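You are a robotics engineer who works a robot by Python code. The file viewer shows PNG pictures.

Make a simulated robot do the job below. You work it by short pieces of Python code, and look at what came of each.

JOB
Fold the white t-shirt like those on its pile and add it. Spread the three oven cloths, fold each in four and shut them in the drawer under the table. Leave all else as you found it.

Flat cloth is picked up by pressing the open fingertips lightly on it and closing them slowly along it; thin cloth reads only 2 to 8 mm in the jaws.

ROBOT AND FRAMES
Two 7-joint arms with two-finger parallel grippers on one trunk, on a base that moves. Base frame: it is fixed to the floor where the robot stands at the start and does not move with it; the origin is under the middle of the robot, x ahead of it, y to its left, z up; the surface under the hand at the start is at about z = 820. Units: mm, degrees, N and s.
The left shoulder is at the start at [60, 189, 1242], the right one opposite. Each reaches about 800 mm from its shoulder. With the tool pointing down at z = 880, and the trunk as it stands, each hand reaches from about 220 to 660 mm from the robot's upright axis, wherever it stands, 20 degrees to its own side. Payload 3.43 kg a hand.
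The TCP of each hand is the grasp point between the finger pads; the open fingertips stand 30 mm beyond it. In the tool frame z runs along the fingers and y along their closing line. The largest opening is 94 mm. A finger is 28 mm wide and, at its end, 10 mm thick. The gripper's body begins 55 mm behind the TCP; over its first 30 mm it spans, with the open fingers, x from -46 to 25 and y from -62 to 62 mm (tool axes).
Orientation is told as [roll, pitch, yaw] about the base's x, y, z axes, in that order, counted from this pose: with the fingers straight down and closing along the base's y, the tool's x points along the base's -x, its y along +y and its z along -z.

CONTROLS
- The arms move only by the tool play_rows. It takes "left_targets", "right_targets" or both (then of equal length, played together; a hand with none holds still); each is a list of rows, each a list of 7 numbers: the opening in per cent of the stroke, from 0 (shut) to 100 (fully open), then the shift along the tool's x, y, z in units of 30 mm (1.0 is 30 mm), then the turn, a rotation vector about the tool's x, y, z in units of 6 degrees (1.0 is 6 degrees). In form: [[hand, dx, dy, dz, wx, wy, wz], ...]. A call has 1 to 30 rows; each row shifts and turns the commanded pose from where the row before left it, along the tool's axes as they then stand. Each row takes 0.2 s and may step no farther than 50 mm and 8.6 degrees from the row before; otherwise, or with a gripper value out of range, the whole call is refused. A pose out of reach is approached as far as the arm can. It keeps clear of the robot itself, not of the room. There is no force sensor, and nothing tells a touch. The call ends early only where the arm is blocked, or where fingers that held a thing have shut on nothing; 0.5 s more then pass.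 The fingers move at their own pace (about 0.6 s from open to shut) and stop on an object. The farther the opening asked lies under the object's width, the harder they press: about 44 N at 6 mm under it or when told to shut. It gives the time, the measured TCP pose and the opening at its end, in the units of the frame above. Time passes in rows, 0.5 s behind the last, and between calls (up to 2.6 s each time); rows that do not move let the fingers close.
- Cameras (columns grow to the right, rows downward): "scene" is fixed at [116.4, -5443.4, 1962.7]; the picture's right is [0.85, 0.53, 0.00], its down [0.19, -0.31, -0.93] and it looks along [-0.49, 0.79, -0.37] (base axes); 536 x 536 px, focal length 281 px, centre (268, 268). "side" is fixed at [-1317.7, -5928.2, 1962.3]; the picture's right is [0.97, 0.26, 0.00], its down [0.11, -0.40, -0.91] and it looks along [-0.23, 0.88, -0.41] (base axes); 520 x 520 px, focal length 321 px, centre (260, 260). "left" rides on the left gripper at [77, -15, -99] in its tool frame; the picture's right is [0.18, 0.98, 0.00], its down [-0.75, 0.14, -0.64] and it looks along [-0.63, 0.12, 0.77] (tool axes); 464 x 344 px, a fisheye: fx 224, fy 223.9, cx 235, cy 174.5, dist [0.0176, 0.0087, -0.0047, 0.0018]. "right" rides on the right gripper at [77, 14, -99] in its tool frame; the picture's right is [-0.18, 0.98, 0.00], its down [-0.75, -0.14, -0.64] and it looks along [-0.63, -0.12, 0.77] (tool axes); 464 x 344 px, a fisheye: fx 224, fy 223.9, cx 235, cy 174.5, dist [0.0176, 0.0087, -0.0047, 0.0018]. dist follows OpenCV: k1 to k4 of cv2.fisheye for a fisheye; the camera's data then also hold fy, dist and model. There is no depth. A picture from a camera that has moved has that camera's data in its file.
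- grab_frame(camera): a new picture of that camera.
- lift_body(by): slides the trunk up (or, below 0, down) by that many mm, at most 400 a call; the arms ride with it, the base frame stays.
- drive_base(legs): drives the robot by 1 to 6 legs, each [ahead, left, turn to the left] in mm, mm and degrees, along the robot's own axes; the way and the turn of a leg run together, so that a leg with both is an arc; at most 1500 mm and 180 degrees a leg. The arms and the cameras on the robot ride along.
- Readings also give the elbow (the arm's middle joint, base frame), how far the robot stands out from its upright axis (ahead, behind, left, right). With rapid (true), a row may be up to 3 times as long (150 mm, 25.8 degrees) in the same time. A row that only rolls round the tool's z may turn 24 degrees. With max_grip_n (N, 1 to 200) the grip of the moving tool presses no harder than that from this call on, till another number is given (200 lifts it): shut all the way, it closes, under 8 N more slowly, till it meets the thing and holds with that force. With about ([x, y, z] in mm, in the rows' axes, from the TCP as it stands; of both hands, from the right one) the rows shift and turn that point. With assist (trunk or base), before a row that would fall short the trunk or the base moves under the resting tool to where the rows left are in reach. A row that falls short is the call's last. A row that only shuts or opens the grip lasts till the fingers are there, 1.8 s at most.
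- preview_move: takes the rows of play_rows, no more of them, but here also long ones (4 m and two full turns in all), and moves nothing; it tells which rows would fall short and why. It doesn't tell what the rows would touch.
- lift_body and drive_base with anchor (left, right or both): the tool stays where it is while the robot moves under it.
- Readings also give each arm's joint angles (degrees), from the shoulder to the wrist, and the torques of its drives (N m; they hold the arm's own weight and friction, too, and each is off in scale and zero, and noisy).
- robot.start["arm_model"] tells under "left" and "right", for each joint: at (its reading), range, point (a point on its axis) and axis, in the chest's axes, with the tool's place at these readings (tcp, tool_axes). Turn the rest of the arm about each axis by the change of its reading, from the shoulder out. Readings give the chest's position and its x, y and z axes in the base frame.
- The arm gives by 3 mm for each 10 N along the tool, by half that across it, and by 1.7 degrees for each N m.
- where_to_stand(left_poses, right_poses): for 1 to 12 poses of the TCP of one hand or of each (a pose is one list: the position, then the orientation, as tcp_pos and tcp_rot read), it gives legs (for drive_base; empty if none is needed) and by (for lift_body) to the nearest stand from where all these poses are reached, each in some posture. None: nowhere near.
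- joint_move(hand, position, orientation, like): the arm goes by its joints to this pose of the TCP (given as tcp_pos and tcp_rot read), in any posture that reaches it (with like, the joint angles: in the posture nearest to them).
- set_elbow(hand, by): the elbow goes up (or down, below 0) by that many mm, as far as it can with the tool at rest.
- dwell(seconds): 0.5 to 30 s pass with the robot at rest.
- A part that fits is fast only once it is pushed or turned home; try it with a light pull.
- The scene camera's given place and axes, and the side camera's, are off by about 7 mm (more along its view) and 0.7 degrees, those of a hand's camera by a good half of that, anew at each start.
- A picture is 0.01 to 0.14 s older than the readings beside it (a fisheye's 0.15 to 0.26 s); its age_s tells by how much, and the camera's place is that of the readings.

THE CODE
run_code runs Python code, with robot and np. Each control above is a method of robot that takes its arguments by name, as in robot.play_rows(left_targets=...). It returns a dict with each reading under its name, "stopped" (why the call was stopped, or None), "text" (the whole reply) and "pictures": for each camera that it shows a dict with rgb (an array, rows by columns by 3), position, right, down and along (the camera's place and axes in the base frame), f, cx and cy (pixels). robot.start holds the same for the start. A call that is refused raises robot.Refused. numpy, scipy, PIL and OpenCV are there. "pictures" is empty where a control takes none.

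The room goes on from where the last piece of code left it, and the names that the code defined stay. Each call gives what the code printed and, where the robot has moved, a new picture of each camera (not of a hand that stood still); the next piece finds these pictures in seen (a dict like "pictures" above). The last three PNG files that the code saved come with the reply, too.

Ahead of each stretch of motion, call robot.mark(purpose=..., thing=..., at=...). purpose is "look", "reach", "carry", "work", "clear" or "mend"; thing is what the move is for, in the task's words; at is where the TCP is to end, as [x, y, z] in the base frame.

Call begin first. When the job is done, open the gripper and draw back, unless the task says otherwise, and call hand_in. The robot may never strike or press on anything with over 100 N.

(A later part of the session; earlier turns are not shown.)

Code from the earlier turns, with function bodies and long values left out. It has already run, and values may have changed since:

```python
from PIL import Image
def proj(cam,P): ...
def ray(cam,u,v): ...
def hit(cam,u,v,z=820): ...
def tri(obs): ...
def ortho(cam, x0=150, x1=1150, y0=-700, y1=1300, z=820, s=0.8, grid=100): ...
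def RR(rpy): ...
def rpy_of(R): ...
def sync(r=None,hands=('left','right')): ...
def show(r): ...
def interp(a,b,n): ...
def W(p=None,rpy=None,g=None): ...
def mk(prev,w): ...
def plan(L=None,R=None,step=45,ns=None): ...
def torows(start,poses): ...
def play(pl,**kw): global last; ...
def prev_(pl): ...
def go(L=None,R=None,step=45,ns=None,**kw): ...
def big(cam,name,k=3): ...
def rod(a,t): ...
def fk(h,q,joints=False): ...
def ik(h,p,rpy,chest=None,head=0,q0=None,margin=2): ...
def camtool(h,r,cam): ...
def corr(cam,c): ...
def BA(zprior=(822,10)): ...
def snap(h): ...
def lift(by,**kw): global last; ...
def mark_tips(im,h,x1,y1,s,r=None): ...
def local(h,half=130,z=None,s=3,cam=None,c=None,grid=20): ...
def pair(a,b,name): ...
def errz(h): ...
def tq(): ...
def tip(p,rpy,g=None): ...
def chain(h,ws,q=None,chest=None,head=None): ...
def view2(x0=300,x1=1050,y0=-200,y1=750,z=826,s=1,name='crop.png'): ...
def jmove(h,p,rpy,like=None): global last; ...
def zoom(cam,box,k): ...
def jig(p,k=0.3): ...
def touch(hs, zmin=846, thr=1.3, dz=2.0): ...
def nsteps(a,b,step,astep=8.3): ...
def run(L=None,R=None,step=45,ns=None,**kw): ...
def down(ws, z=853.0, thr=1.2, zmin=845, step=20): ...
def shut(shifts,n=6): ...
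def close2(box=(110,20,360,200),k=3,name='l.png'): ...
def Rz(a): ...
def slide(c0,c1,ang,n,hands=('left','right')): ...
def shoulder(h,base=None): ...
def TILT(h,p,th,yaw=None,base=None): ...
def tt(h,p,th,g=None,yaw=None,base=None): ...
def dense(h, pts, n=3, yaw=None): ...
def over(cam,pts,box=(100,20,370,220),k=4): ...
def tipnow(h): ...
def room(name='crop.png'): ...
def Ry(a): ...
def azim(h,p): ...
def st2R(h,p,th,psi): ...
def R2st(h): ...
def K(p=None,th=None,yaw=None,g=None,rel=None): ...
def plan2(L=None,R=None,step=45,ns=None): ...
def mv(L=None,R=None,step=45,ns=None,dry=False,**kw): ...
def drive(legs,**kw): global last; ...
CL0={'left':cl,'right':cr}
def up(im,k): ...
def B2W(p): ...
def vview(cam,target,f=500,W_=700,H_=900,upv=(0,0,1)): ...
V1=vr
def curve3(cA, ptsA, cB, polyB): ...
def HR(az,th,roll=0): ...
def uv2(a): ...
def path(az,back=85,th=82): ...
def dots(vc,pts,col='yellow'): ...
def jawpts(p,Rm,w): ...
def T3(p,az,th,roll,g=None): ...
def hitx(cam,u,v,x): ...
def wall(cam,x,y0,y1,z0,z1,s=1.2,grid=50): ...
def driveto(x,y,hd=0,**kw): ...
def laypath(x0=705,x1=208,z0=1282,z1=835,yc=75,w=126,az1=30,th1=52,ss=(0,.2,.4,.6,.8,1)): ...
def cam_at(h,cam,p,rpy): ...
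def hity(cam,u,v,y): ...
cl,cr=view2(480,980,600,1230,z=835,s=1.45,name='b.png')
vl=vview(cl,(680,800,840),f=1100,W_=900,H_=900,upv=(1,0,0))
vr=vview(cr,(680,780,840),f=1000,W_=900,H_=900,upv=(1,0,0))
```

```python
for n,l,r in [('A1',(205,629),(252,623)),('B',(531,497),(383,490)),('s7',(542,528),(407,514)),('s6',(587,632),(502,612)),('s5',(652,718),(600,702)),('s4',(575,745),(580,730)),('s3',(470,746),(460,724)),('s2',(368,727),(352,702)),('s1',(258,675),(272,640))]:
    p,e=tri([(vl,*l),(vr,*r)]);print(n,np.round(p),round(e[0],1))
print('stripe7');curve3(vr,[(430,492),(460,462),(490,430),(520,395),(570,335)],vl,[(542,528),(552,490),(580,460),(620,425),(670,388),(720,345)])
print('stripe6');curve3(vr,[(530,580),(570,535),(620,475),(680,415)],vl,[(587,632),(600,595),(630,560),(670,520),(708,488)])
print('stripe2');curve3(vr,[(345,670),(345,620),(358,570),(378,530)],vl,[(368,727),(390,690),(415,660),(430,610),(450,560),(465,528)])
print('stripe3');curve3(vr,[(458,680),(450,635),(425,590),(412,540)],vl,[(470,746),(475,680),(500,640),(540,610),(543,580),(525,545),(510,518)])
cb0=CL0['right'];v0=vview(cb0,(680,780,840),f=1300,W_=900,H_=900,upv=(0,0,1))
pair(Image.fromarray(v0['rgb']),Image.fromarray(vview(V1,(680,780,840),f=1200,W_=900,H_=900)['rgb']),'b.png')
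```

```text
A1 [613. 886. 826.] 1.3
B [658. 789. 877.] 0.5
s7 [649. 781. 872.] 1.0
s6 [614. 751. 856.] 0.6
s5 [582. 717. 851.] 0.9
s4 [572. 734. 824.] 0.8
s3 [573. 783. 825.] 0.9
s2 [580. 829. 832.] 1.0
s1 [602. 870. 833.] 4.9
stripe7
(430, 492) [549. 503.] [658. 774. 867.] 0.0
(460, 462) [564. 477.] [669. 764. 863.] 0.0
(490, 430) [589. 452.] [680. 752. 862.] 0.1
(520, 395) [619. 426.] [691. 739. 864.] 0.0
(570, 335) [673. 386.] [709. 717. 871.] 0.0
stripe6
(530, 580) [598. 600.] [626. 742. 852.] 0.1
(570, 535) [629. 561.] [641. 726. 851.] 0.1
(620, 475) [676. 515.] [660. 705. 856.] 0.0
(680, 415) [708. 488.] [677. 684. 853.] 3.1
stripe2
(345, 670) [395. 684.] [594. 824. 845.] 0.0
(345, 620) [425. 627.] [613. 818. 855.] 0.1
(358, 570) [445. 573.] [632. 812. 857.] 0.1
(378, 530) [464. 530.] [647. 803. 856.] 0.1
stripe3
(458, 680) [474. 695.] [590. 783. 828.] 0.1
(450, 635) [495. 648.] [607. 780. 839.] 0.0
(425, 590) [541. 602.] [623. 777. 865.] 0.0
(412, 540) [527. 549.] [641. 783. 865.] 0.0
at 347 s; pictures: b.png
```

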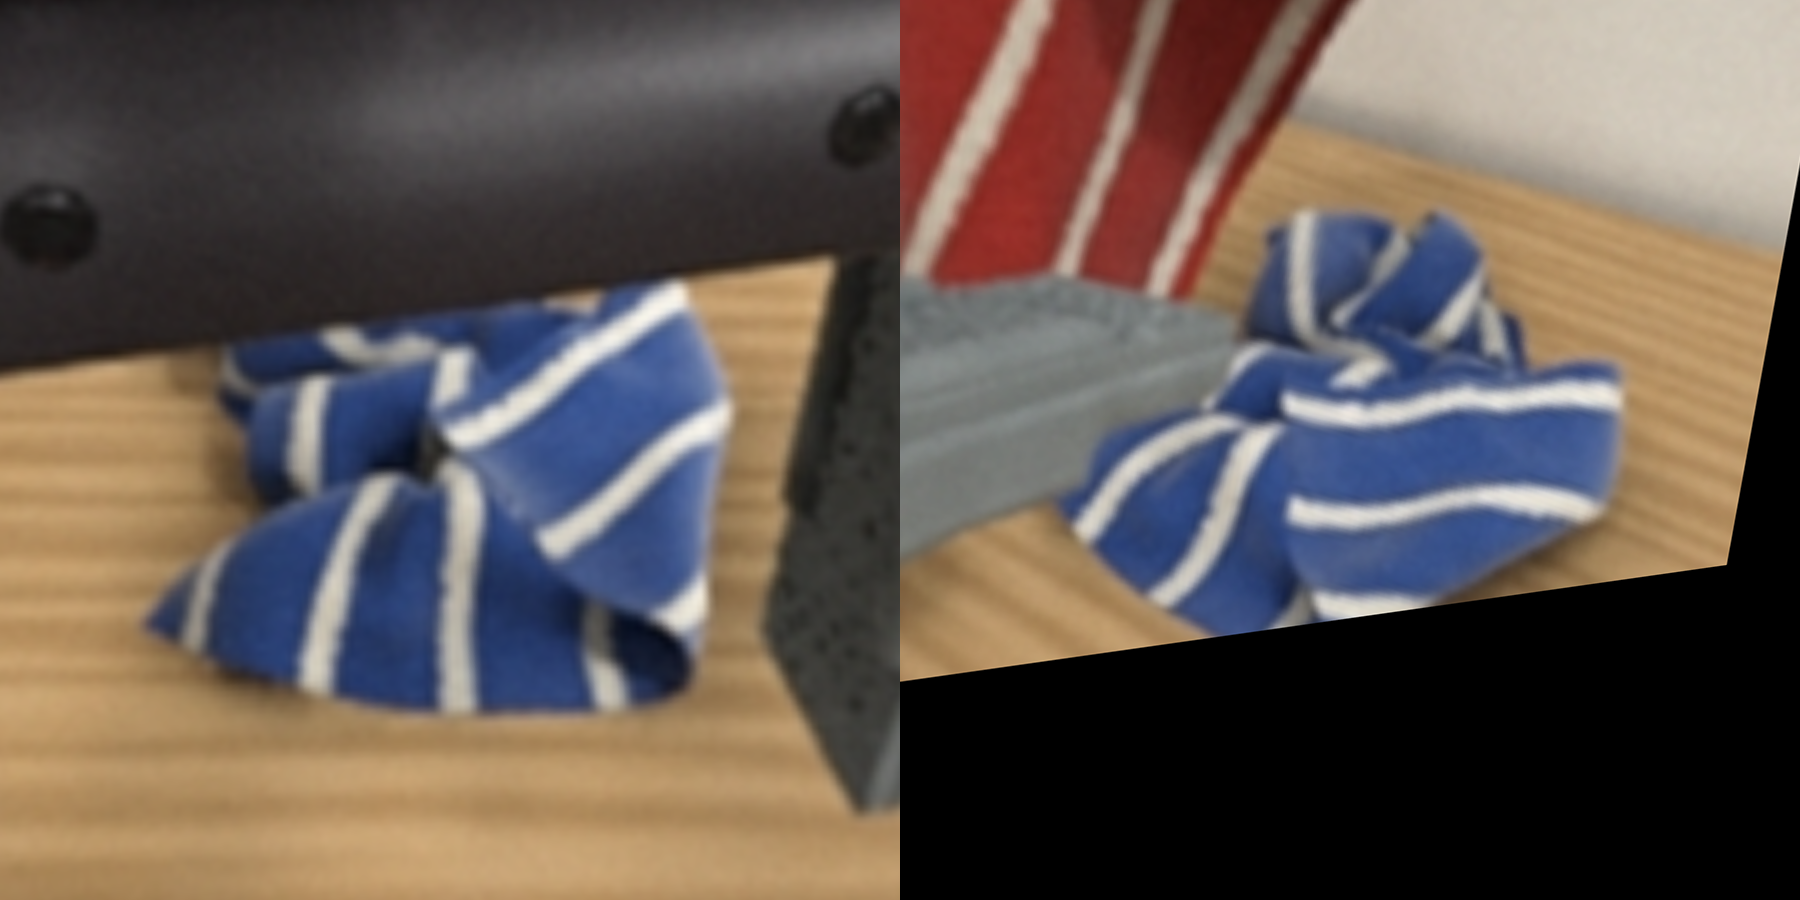

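```python
robot.mark(purpose='reach',thing='blue oven cloth',at=[662,776,886])
mv(L=[K((625,955,960),0,yaw=-170,g=34)],R=[K((662,776,915),0,yaw=178,g=41)],step=35)
cl,cr=snap('left'),snap('right')
vr2=vview(cr,(658,780,868),f=700,W_=900,H_=700,upv=(-1,0,0))
pair(dots(vr2,[(658,789,877),(649,781,872),(614,751,856)]+jawpts((662,776,856),RR([0,0,178]),38)),local('right',half=110,z=862,s=3.2,cam=cr),'a.png')
```

```text
16 rows: every row is in reach
t 350.8 stopped None base [216.4, 800.1, 0.6] trunk [-813.0, 177.0]
  left [625.4, 954.7, 989.5] [-0.2, 0.1, -170.1] gap 31.4 err [ 0.4 -0.3 -0.5] q [-6.6, 33.7, 18.3, 110.4, -1.0, 17.4, -163.3]
  right [662.2, 776.4, 946.2] [0.2, 0.1, 177.9] gap 37.7 err [0.2 0.4 1.2] q [-22.8, 45.6, 20.0, 90.4, -0.6, 23.8, -153.8]
at 351 s; pictures: scene, right, left, side, a.png
```

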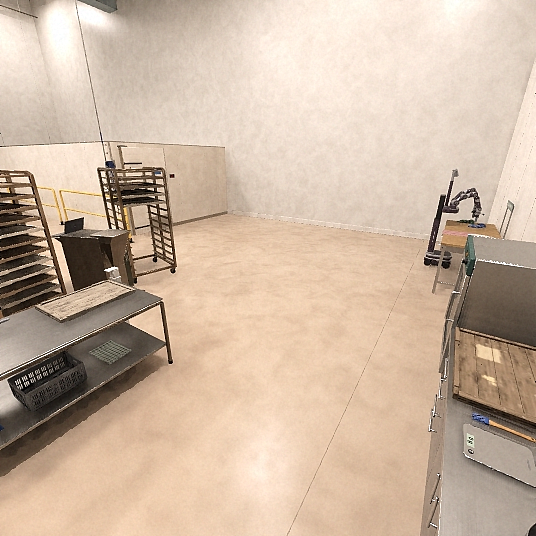

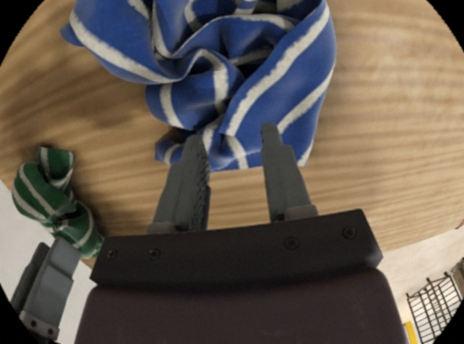

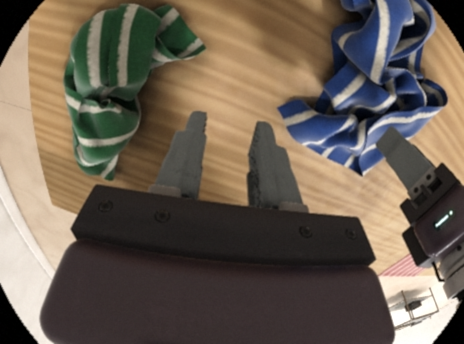

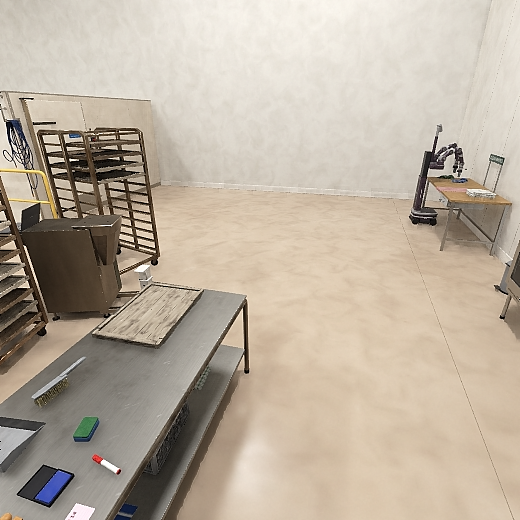

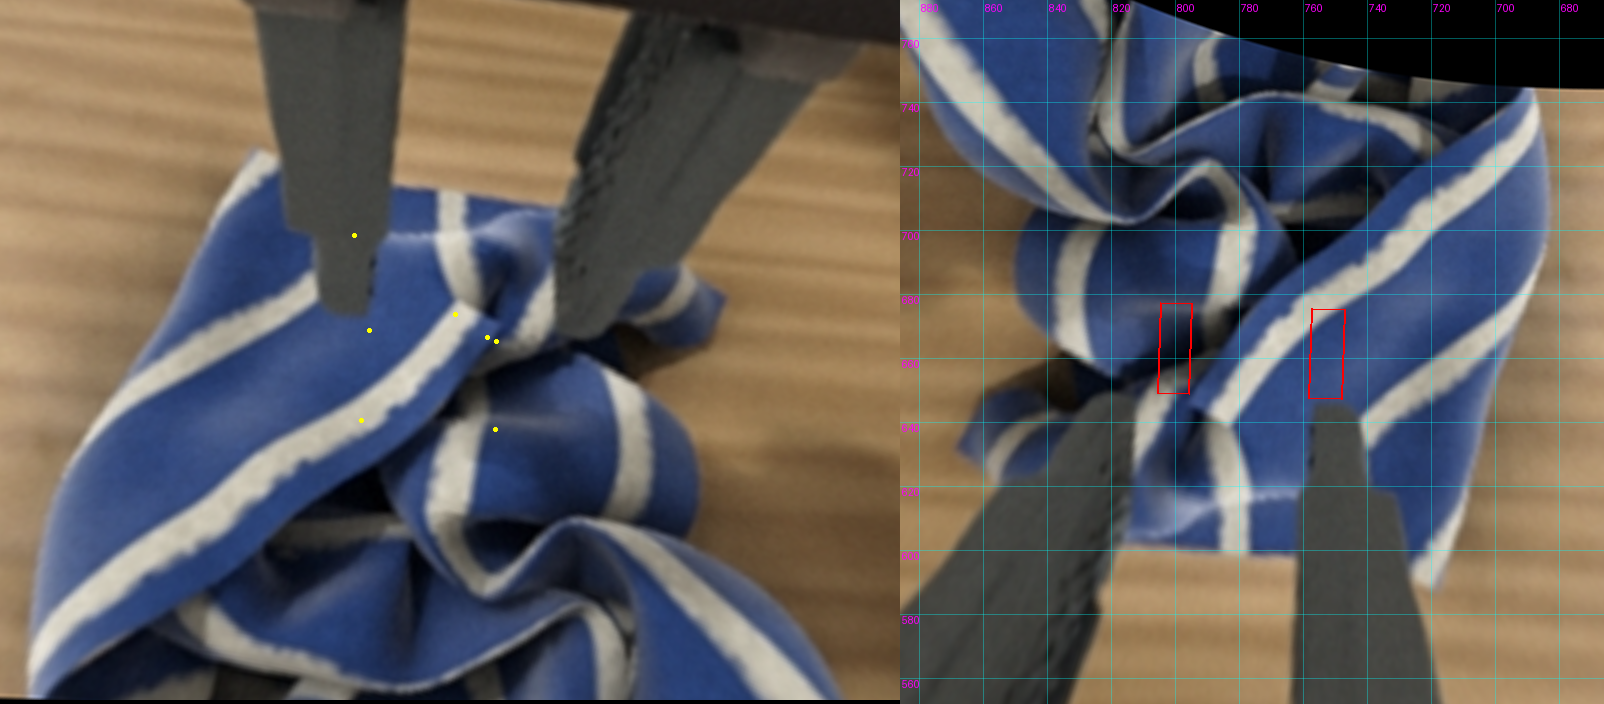

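```python
print(tri([(vr2,492,322),(vr,383,490),(vl,531,497)]),tri([(vr2,492,322),(vr,383,490)]),tri([(vr2,462,305),(vr,407,514)]))
print('stripe7');curve3(vr2,[(440,335),(410,375),(370,415),(300,455)],vr,[(407,514),(430,492),(460,462),(490,430),(520,395),(570,335)])
print('stripe2');curve3(vr2,[(540,320),(520,350),(490,362)],vl,[(415,660),(430,610),(450,560),(465,528),(480,525)])
print('hump2 inner');curve3(vr2,[(465,400),(457,450),(450,500)],vl,[(455,520),(460,495),(480,475),(520,445),(540,410),(545,385)])
print('hump2 outer');curve3(vr2,[(615,375),(633,420),(635,480)],vl,[(378,535),(385,480),(400,430),(410,405)])
vl2=vview(cl,(640,830,850),f=900,W_=900,H_=700,upv=(0,0,1))
pair(dots(vl2,[(613,886,826),(658,789,877)]+jawpts((660,776,858),RR([0,0,178]),38)),local('left',half=90,z=826,s=3.9,cam=cl,c=(620,860)),'a.png')
```

```text
(array([656.80512084, 789.07801574, 879.31759945]), [np.float64(2.16085341776034), np.float64(2.09802369465275), np.float64(1.0222243024753521)]) (array([656.90484211, 787.83841187, 881.60104143]), [np.float64(1.8729629283308717), np.float64(1.8729629283311988)]) (array([648.62548852, 781.09053373, 875.20295998]), [np.float64(1.5973057139567561), np.float64(1.5973057139568885)])
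stripe7
(440, 335) [420. 502.] [654. 777. 870.] 0.0
(410, 375) [446. 476.] [664. 769. 864.] 0.0
(370, 415) [475. 446.] [675. 759. 861.] 0.0
(300, 455) [513. 403.] [689. 742. 865.] 0.0
stripe2
(540, 320) [459. 540.] [643. 808. 861.] 0.0
(520, 350) [465. 528.] [649. 803. 854.] 1.0
(490, 362) [467. 528.] [650. 795. 845.] 0.0
hump2 inner
(465, 400) [455. 519.] [657. 790. 827.] 0.0
(457, 450) [533. 422.] [687. 782. 869.] 0.0
(450, 500) [545. 385.] [701. 779. 873.] 0.4
hump2 outer
(615, 375) [382. 503.] [656. 833. 851.] 0.0
(633, 420) [395. 447.] [674. 833. 861.] 0.0
(635, 480) [410. 405.] [690. 830. 863.] 2.0
at 351 s; pictures: a.png
```

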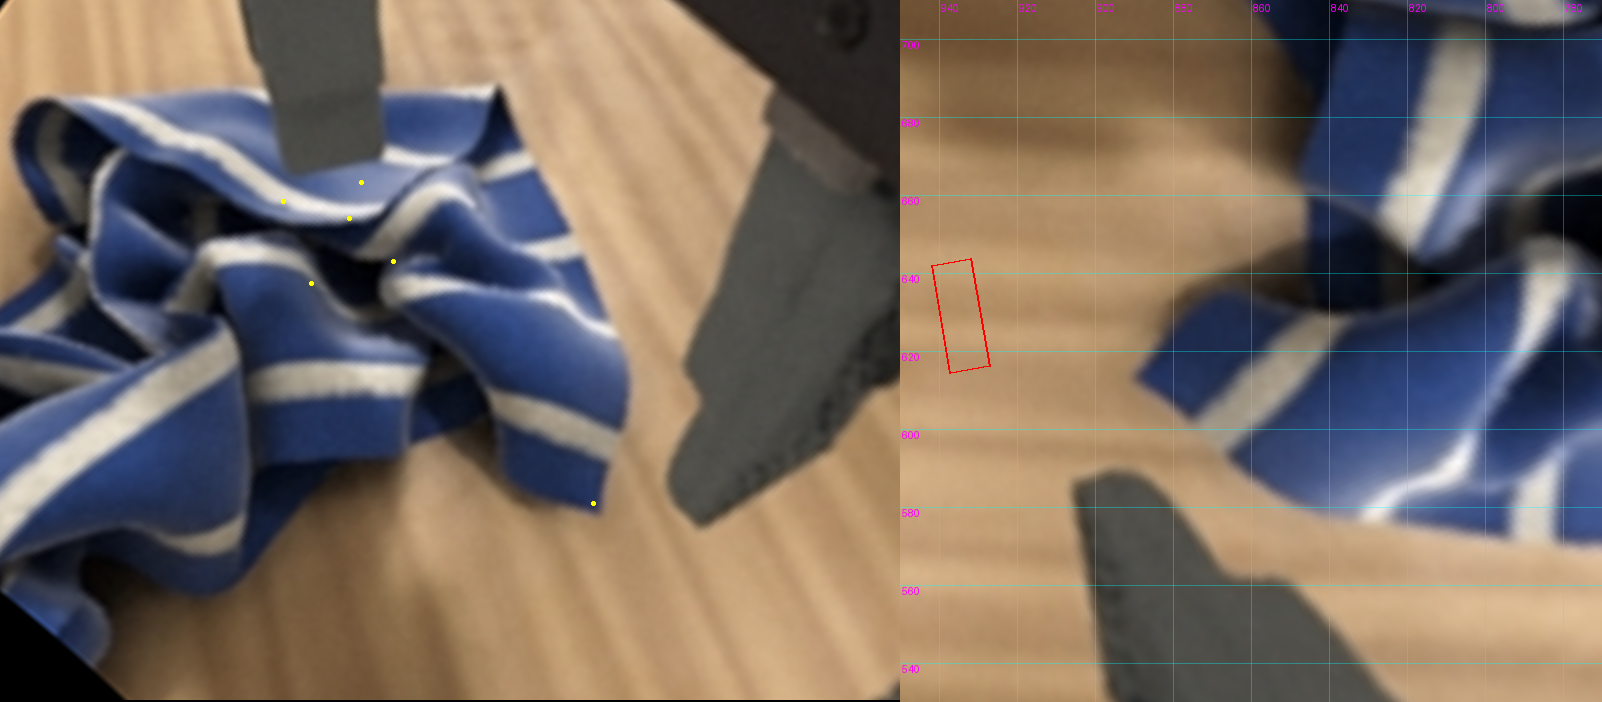

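```python
go(R=[tip((659,776,857),[0,0,178],41)],step=18)
c1=snap('right')
go(R=[tip((659,786,858),[0,0,178],0)],ns=[6])
c2,c3=snap('right'),snap('left')
pair(zoom(c1,(130,40,360,220),4),zoom(c2,(130,40,360,220),4),'a.png')
Image.fromarray(vview(c3,(650,800,860),f=900,W_=900,H_=700)['rgb']).save('b.png')
```

```text
t 352.0 stopped None base [216.4, 800.1, 0.6] trunk [-813.0, 177.0]
  left [625.5, 954.8, 989.3] [-0.2, 0.1, -170.0] gap 31.4 err [ 0.5 -0.2 -0.7] q [-6.6, 33.7, 18.3, 110.4, -1.0, 17.4, -163.2]
  right [659.2, 775.9, 887.5] [0.1, 0.1, 177.7] gap 37.7 err [ 0.2 -0.1  0.5] q [-22.9, 54.0, 21.9, 85.2, -0.6, 18.7, -153.5]
t 353.5 stopped None base [216.4, 800.1, 0.6] trunk [-813.0, 177.0]
  left [625.4, 954.8, 989.4] [-0.2, 0.1, -170.0] gap 31.4 err [ 0.4 -0.2 -0.6] q [-6.6, 33.7, 18.3, 110.4, -1.0, 17.4, -163.2]
  right [658.8, 786.2, 888.6] [0.3, -0.1, 178.1] gap 1.9 err [-0.2  0.2  0.6] q [-24.2, 54.5, 21.4, 84.3, -0.6, 19.8, -152.5]
at 354 s; pictures: scene, right, side, a.png, b.png
```

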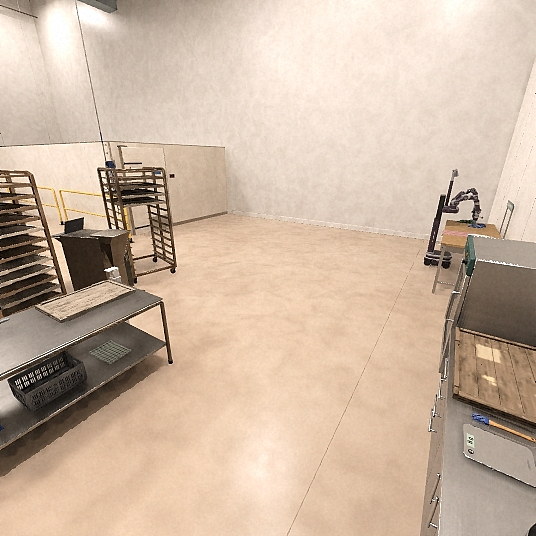

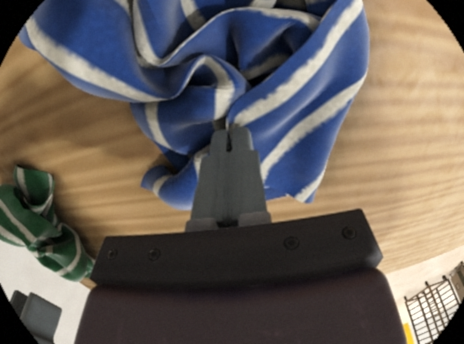

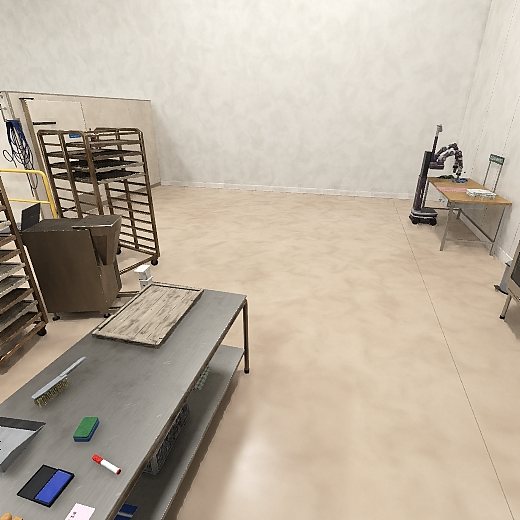

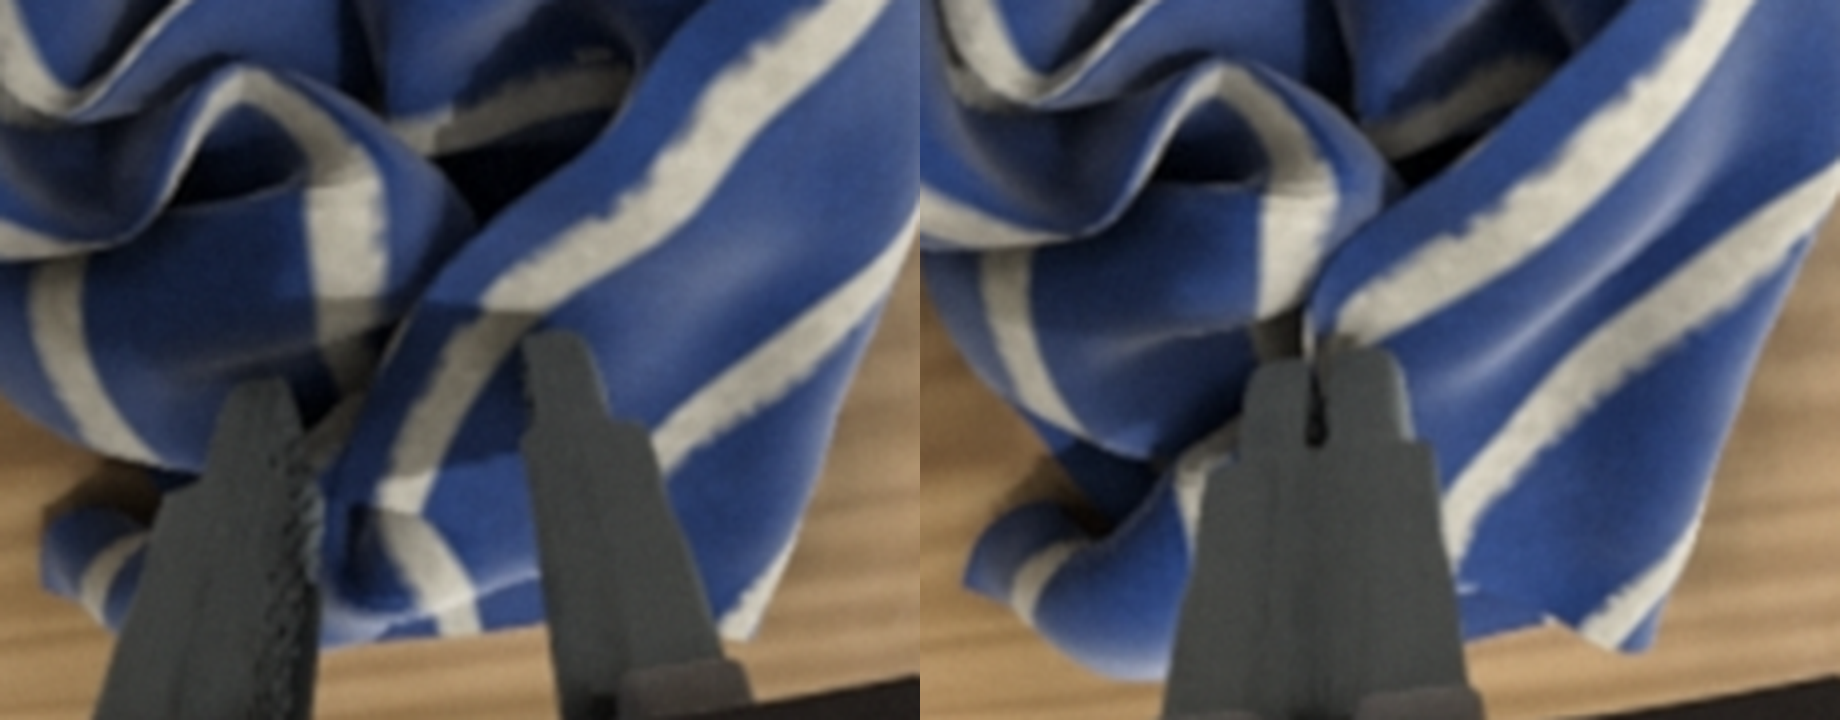

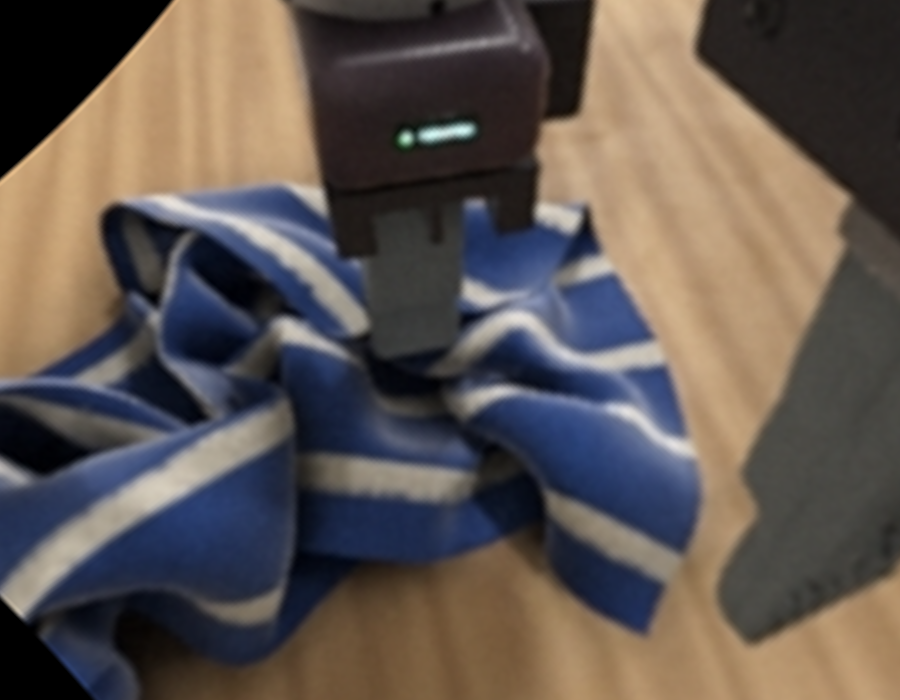

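```python
robot.mark(purpose='reach',thing='blue oven cloth',at=[612,860,853])
mv(L=[K((622,925,940),0,yaw=-173),K((613,862,885),0,yaw=-177)],R=[K((652,750,905),0,yaw=175),K((638,682,915),0,yaw=160)],step=25)
cl,cr=snap('left'),snap('right')
pair(local('left',half=90,z=826,s=4,cam=cl),up(cr['rgb'],2),'a.png')
```

```text
7 rows: every row is in reach
t 355.5 stopped None base [216.4, 800.1, 0.6] trunk [-813.0, 177.0]
  left [612.8, 861.2, 914.5] [-0.1, -0.1, -177.0] gap 31.4 err [-0.2 -0.8 -0.5] q [-21.6, 46.1, 21.3, 101.7, -0.7, 10.9, -155.4]
  right [637.0, 682.0, 945.5] [-0.1, 0.1, 160.2] gap 1.9 err [-1.   0.   0.5] q [-10.5, 38.3, 25.8, 100.5, 0.1, 15.1, -149.0]
at 356 s; pictures: scene, right, left, side, a.png
```

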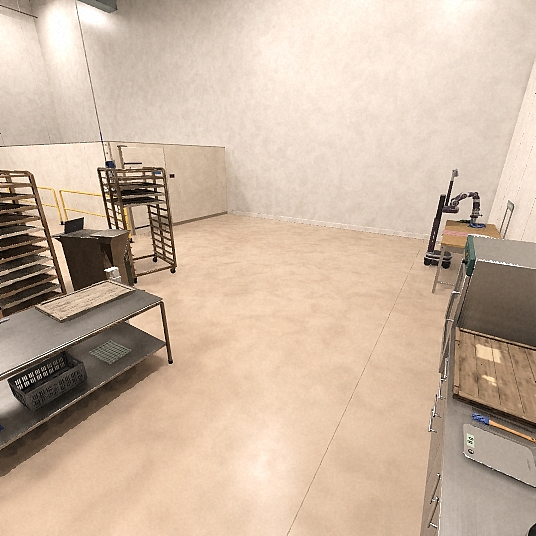

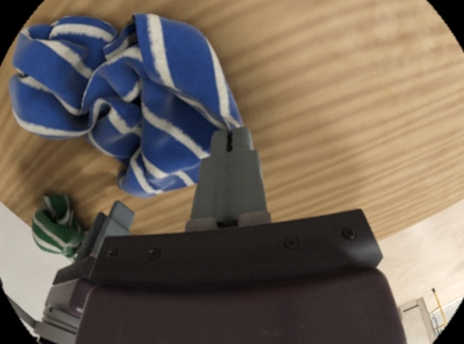

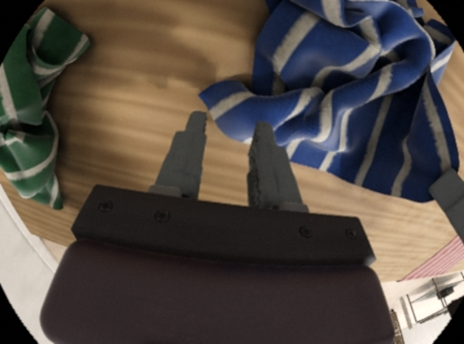

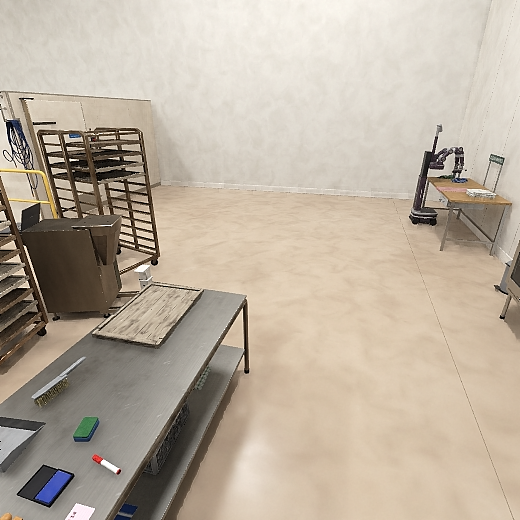

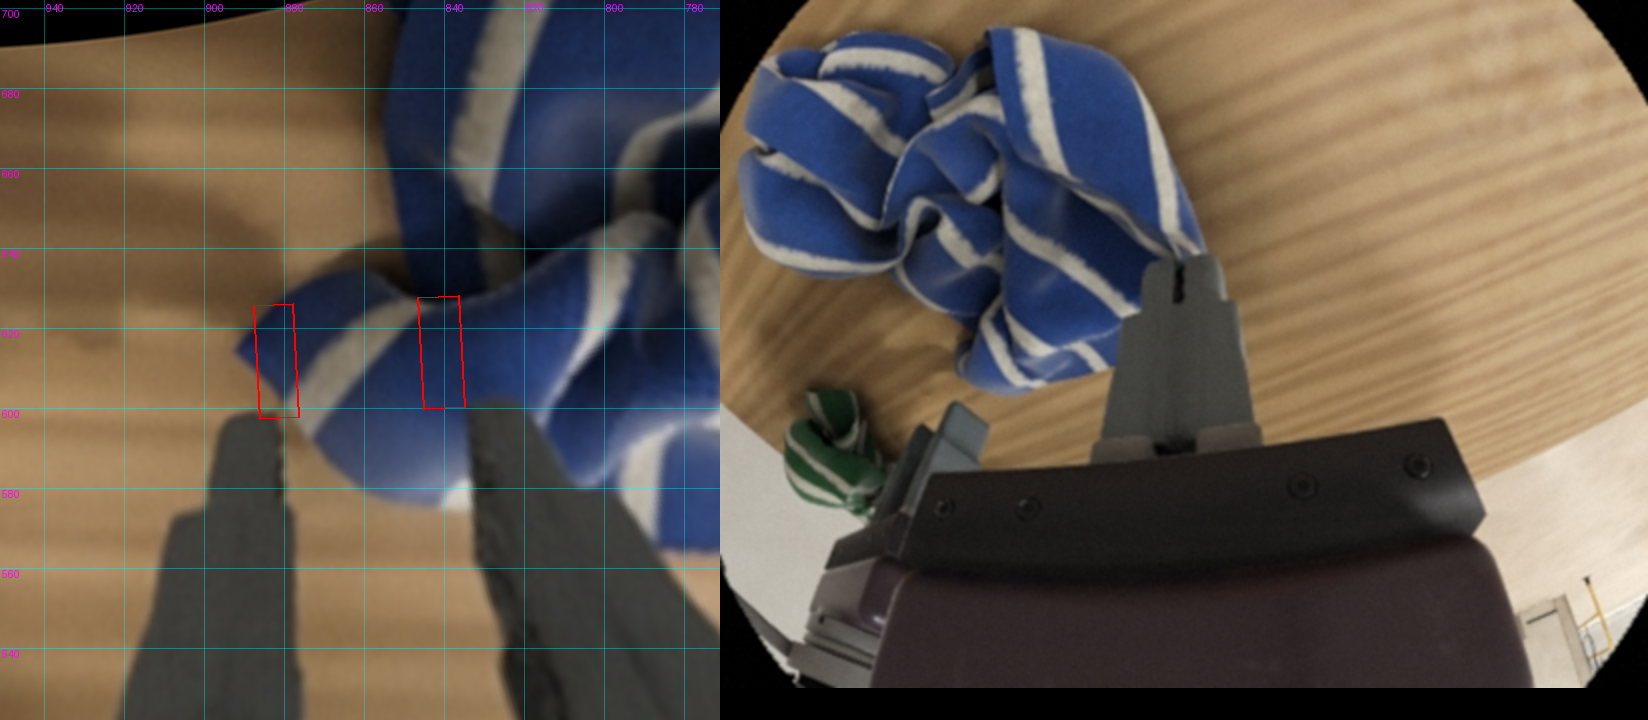

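```python
down({'left':((612,864),[0,0,-177],34)},z=851.5,thr=2.0)
im1=local('left',half=90,z=826,s=4)
shut({'left':[0,-11]})
im2=local('left',half=90,z=826,s=4)
pair(im1,im2,'a.png')
```

```text
t 357.0 stopped None base [216.4, 800.1, 0.6] trunk [-813.0, 177.0]
  left [611.6, 863.2, 855.4] [0.2, 0.0, -177.1] gap 31.2 err [-0.4 -0.8  3.9] q [-21.2, 56.0, 23.1, 94.5, 1.3, 6.3, -158.0]
  right [636.0, 681.5, 946.1] [-0.1, 0.1, 159.8] gap 1.9 err [-2.  -0.5  1.1] q [-10.4, 38.5, 25.8, 100.4, 0.2, 15.3, -148.8]
t 358.4 stopped None base [216.4, 800.2, 0.6] trunk [-813.0, 177.0]
  left [612.6, 853.0, 855.1] [0.1, 0.5, -177.0] gap 4.0 err [0.6 0.  3.9] q [-22.8, 56.2, 22.7, 94.2, -1.5, 6.4, -153.4]
  right [637.2, 682.0, 945.8] [-0.1, 0.0, 159.8] gap 1.9 err [-0.8  0.   0.8] q [-10.5, 38.5, 25.7, 100.3, 0.1, 15.4, -148.7]
at 358 s; pictures: scene, left, side, a.png
```

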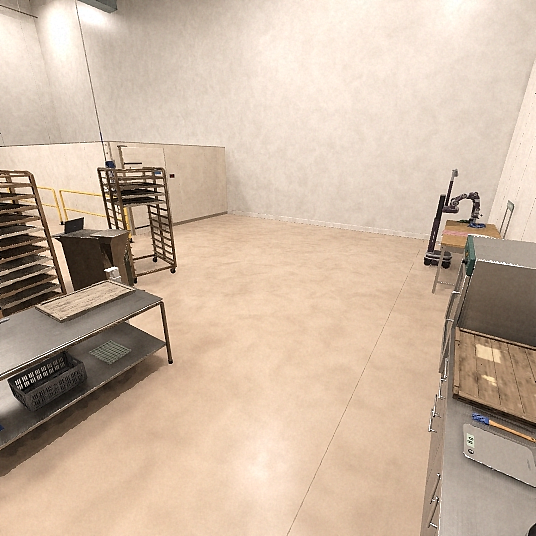

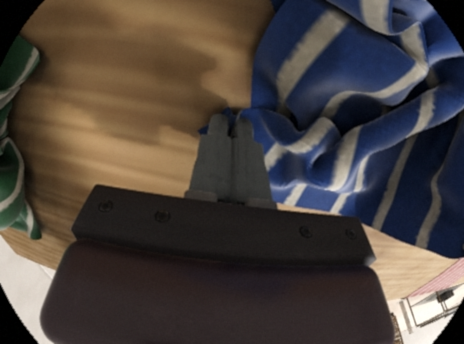

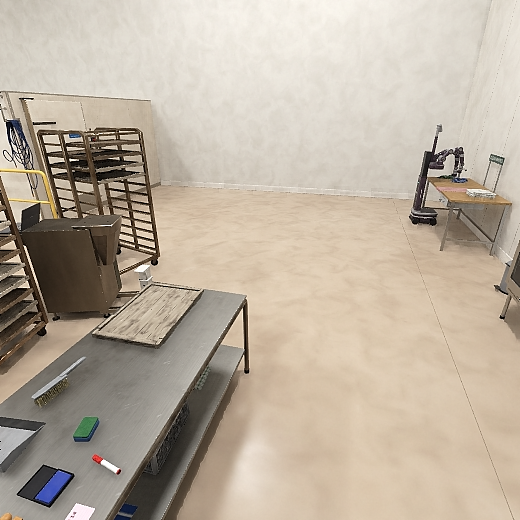

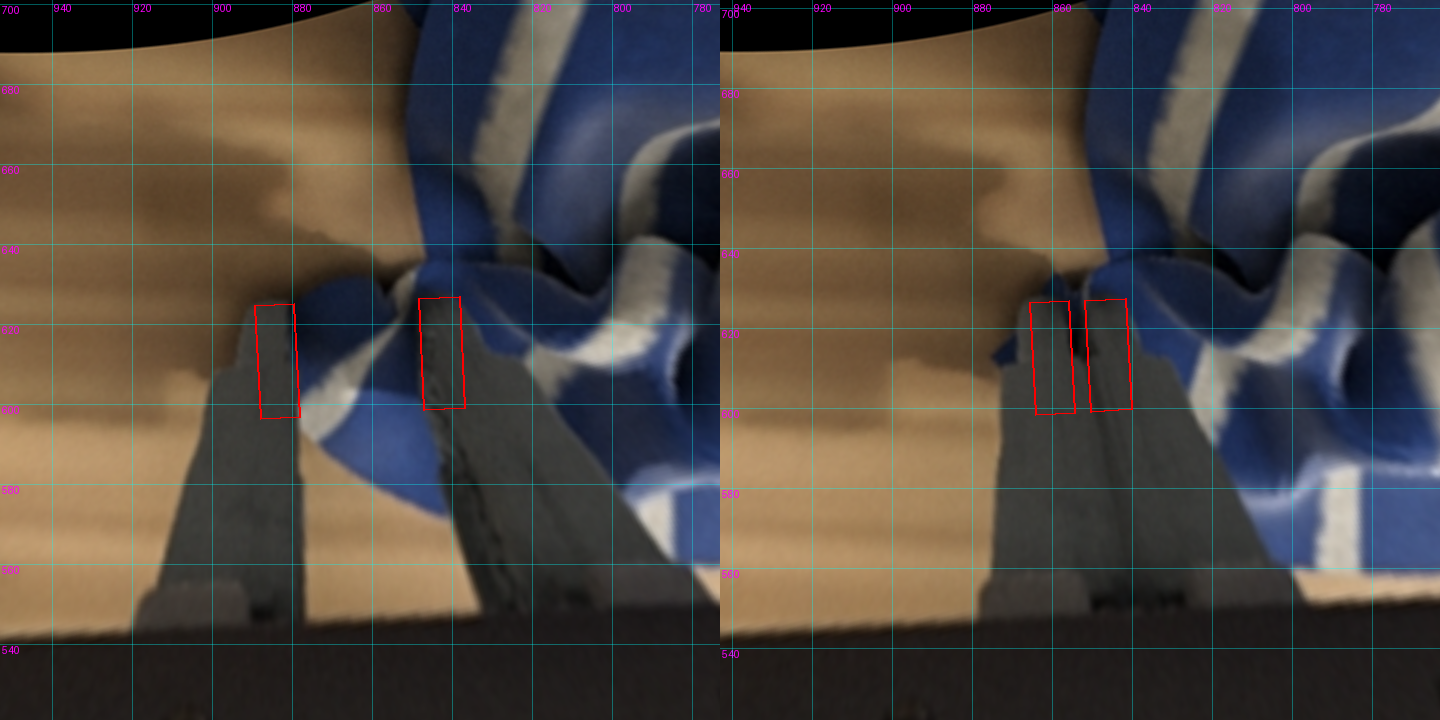

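```python
robot.mark(purpose='work',thing='blue oven cloth',at=[770,770,1400])
mv(L=[K((614,858,880),0,yaw=-170),K((650,895,1000),12,yaw=-135),K((705,905,1180),45,rel=-100),K((770,908,1400),80,rel=-90)],
   R=[K((634,672,930),0,yaw=155),K((650,648,1005),12,yaw=130),K((705,645,1180),45,rel=100),K((770,645,1400),80,rel=90)],step=[20,35,38,38])
cl,cr=snap('left'),snap('right')
pair(up(cl['rgb'],2),up(cr['rgb'],2),'a.png');room()
```

```text
20 rows: every row is in reach
t 362.9 stopped None base [216.4, 800.1, 0.6] trunk [-813.0, 177.0]
  left [740.3, 912.1, 1404.8] [79.8, 0.0, -99.4] gap 3.7 err [-0.5 -0.7 -0.4] q [-10.1, -8.8, 12.7, 118.4, -0.3, -22.2, -89.8]
  right [740.0, 642.5, 1406.2] [-79.7, 0.0, 93.6] gap 1.9 err [-0.5 -0.5  1. ] q [-3.4, -12.7, 16.1, 118.1, 1.6, -21.2, -91.3]
at 365 s; pictures: scene, right, left, side, a.png, crop.png
```

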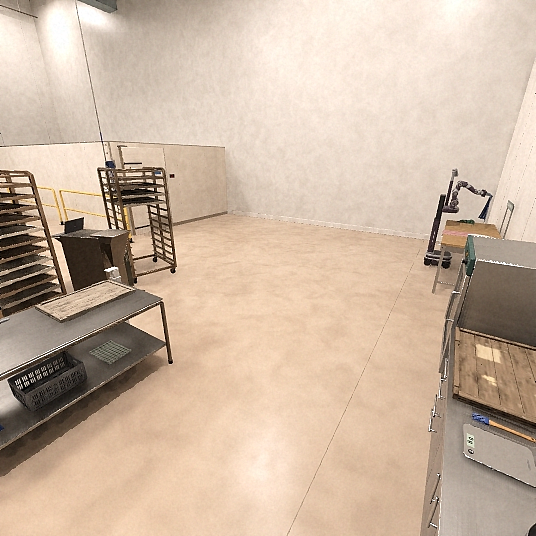

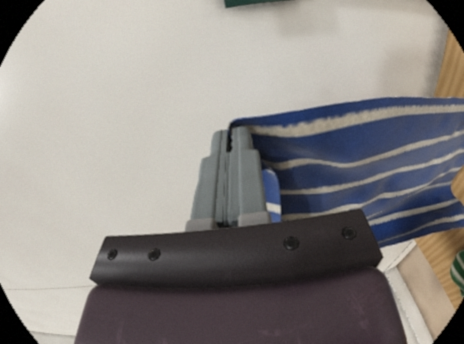

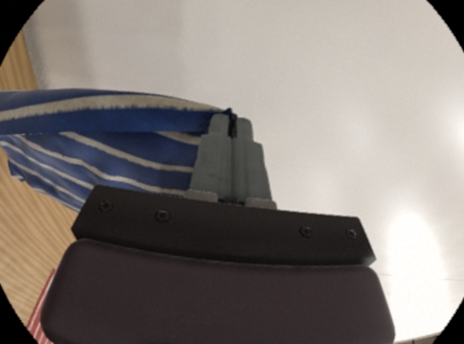

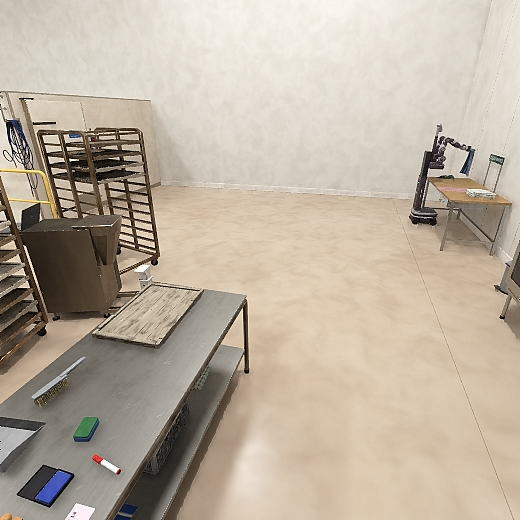

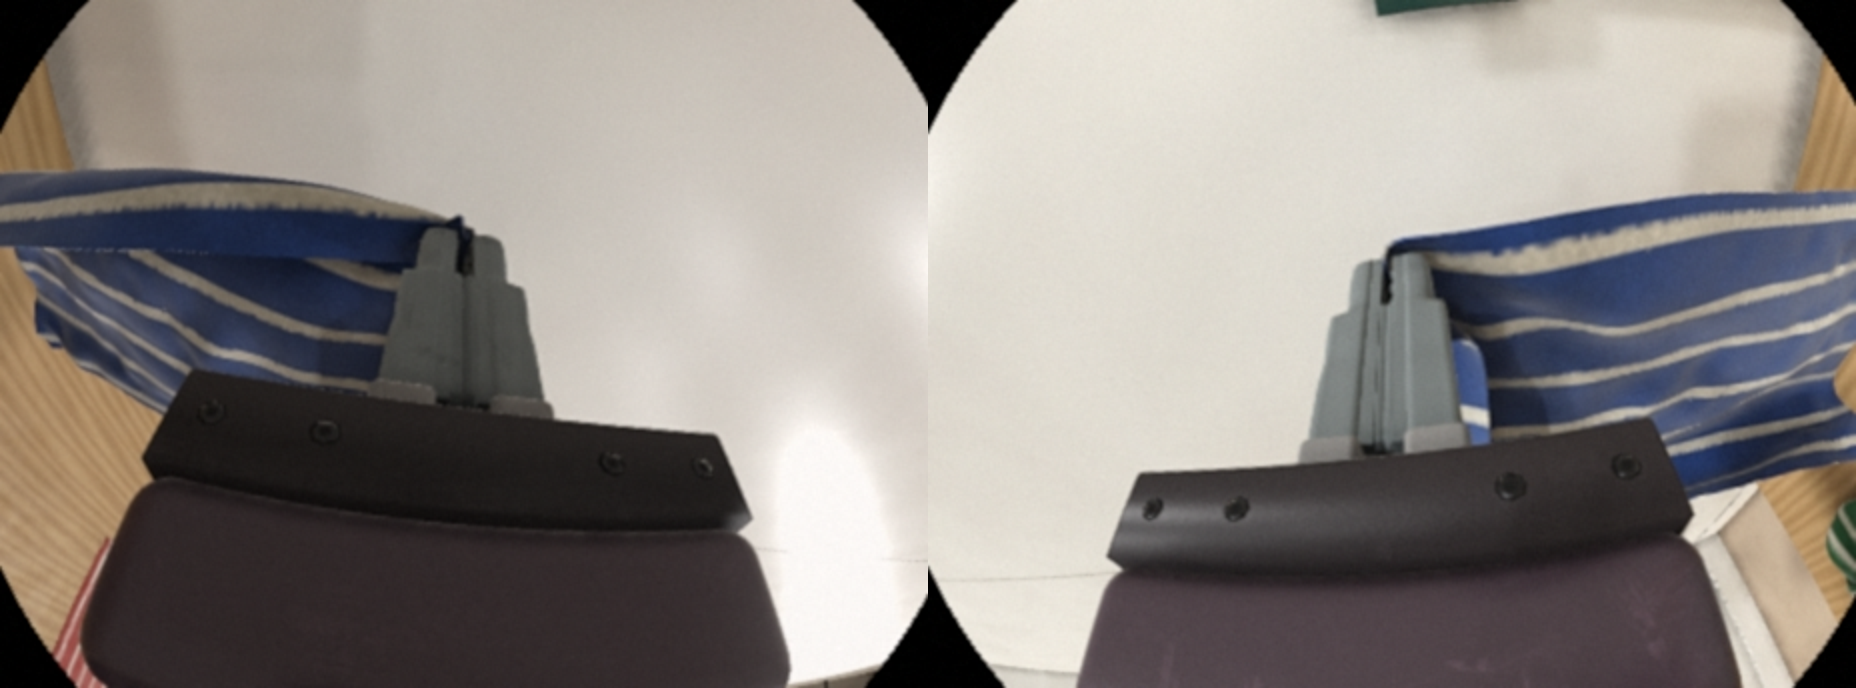

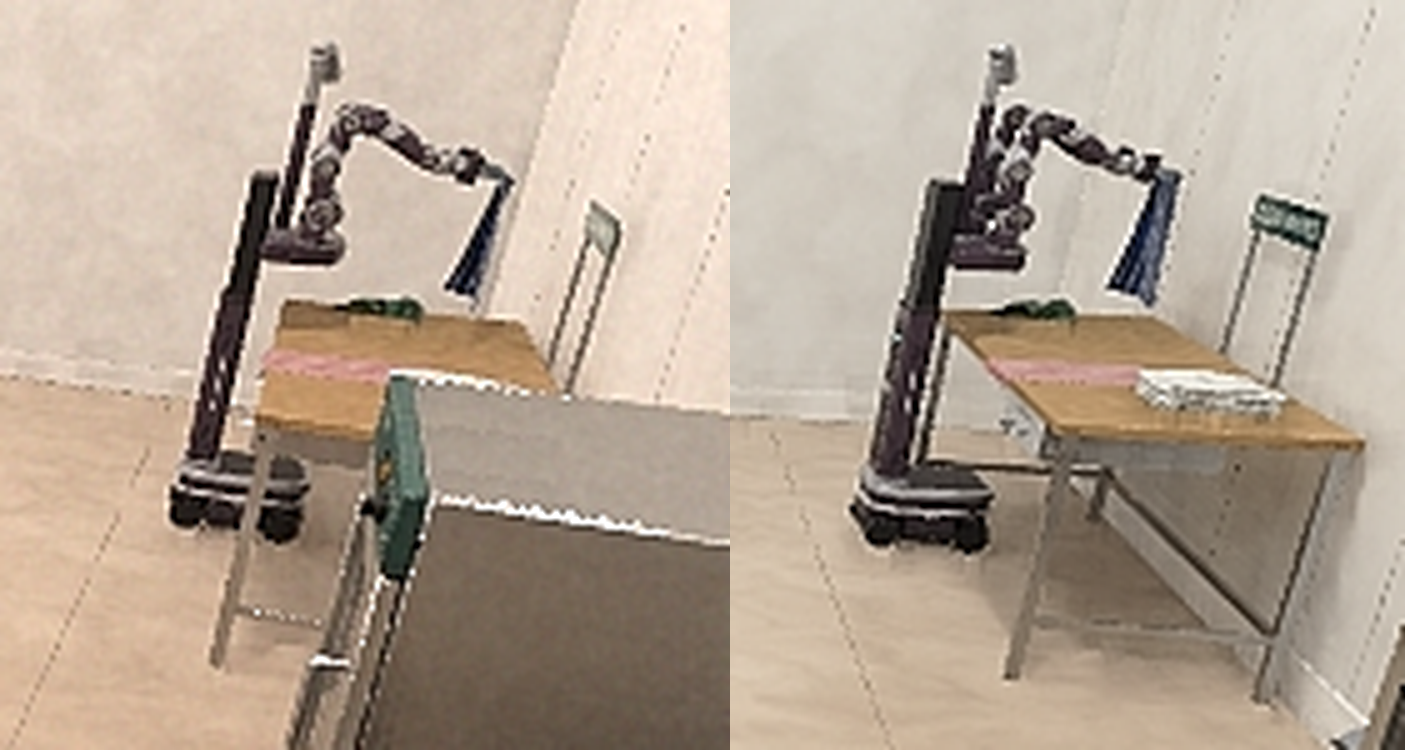

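```python
robot.mark(purpose='carry',thing='blue oven cloth',at=[700,450,1300])
driveto(-128,460,0)
def laypath(x0=705,x1=214,z0=1290,z1=835,yc=450,w=135,az1=30,th1=52,ss=(0,.2,.4,.6,.8,1),r0=50,dxl=4):
    out={'left':[],'right':[]}
    for s in ss:
        x=x0+(x1-x0)*s;z=z0+(z1-z0)*s;az=12+(az1-12)*s;th=88+(th1-88)*s;ro=r0+(90-r0)*min(1,s*1.15)
        out['left'].append(T3((x+dxl*s,yc+w,z+dxl*(1-s)),-az,th,-ro));out['right'].append(T3((x-dxl*s,yc-w,z-dxl*(1-s)),az,th,ro))
    return out
lp=laypath()
prev_(plan(L=lp['left'],R=lp['right'],step=32))
run(L=lp['left'][:1],R=lp['right'][:1],step=34)
cl,cr=snap('left'),snap('right')
pair(up(cl['rgb'],2),up(cr['rgb'],2),'a.png');room()
```

```text
t 368.8 stopped None base [-126.9, 467.1, 0.1] trunk [-816.0, 174.0]
  left [395.4, 574.8, 1404.9] [79.9, 0.1, -99.9] gap 3.7 err [0. 0. 0.] q [-10.1, -8.8, 12.8, 118.4, -0.2, -22.3, -89.8]
  right [391.9, 305.0, 1406.4] [-80.1, -0.2, 93.1] gap 1.9 err [0. 0. 0.] q [-3.3, -12.8, 16.3, 118.3, 1.1, -21.8, -90.8]
35 rows: every row is in reach
10 rows: every row is in reach
t 372.6 stopped None base [-126.9, 467.2, 0.1] trunk [-816.0, 174.0]
  left [677.3, 591.6, 1293.6] [87.2, -40.0, -100.4] gap 3.6 err [ 1.6  0.4 -1.4] q [-2.5, 54.8, 3.7, 57.0, -23.7, -25.3, -28.7]
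  right [677.8, 309.1, 1286.6] [-87.6, -39.7, 100.6] gap 1.9 err [ 2.1  0.3 -0.4] q [1.5, 54.1, 6.0, 56.6, -29.5, -28.2, -24.2]
at 375 s; pictures: scene, right, left, side, a.png, crop.png
```

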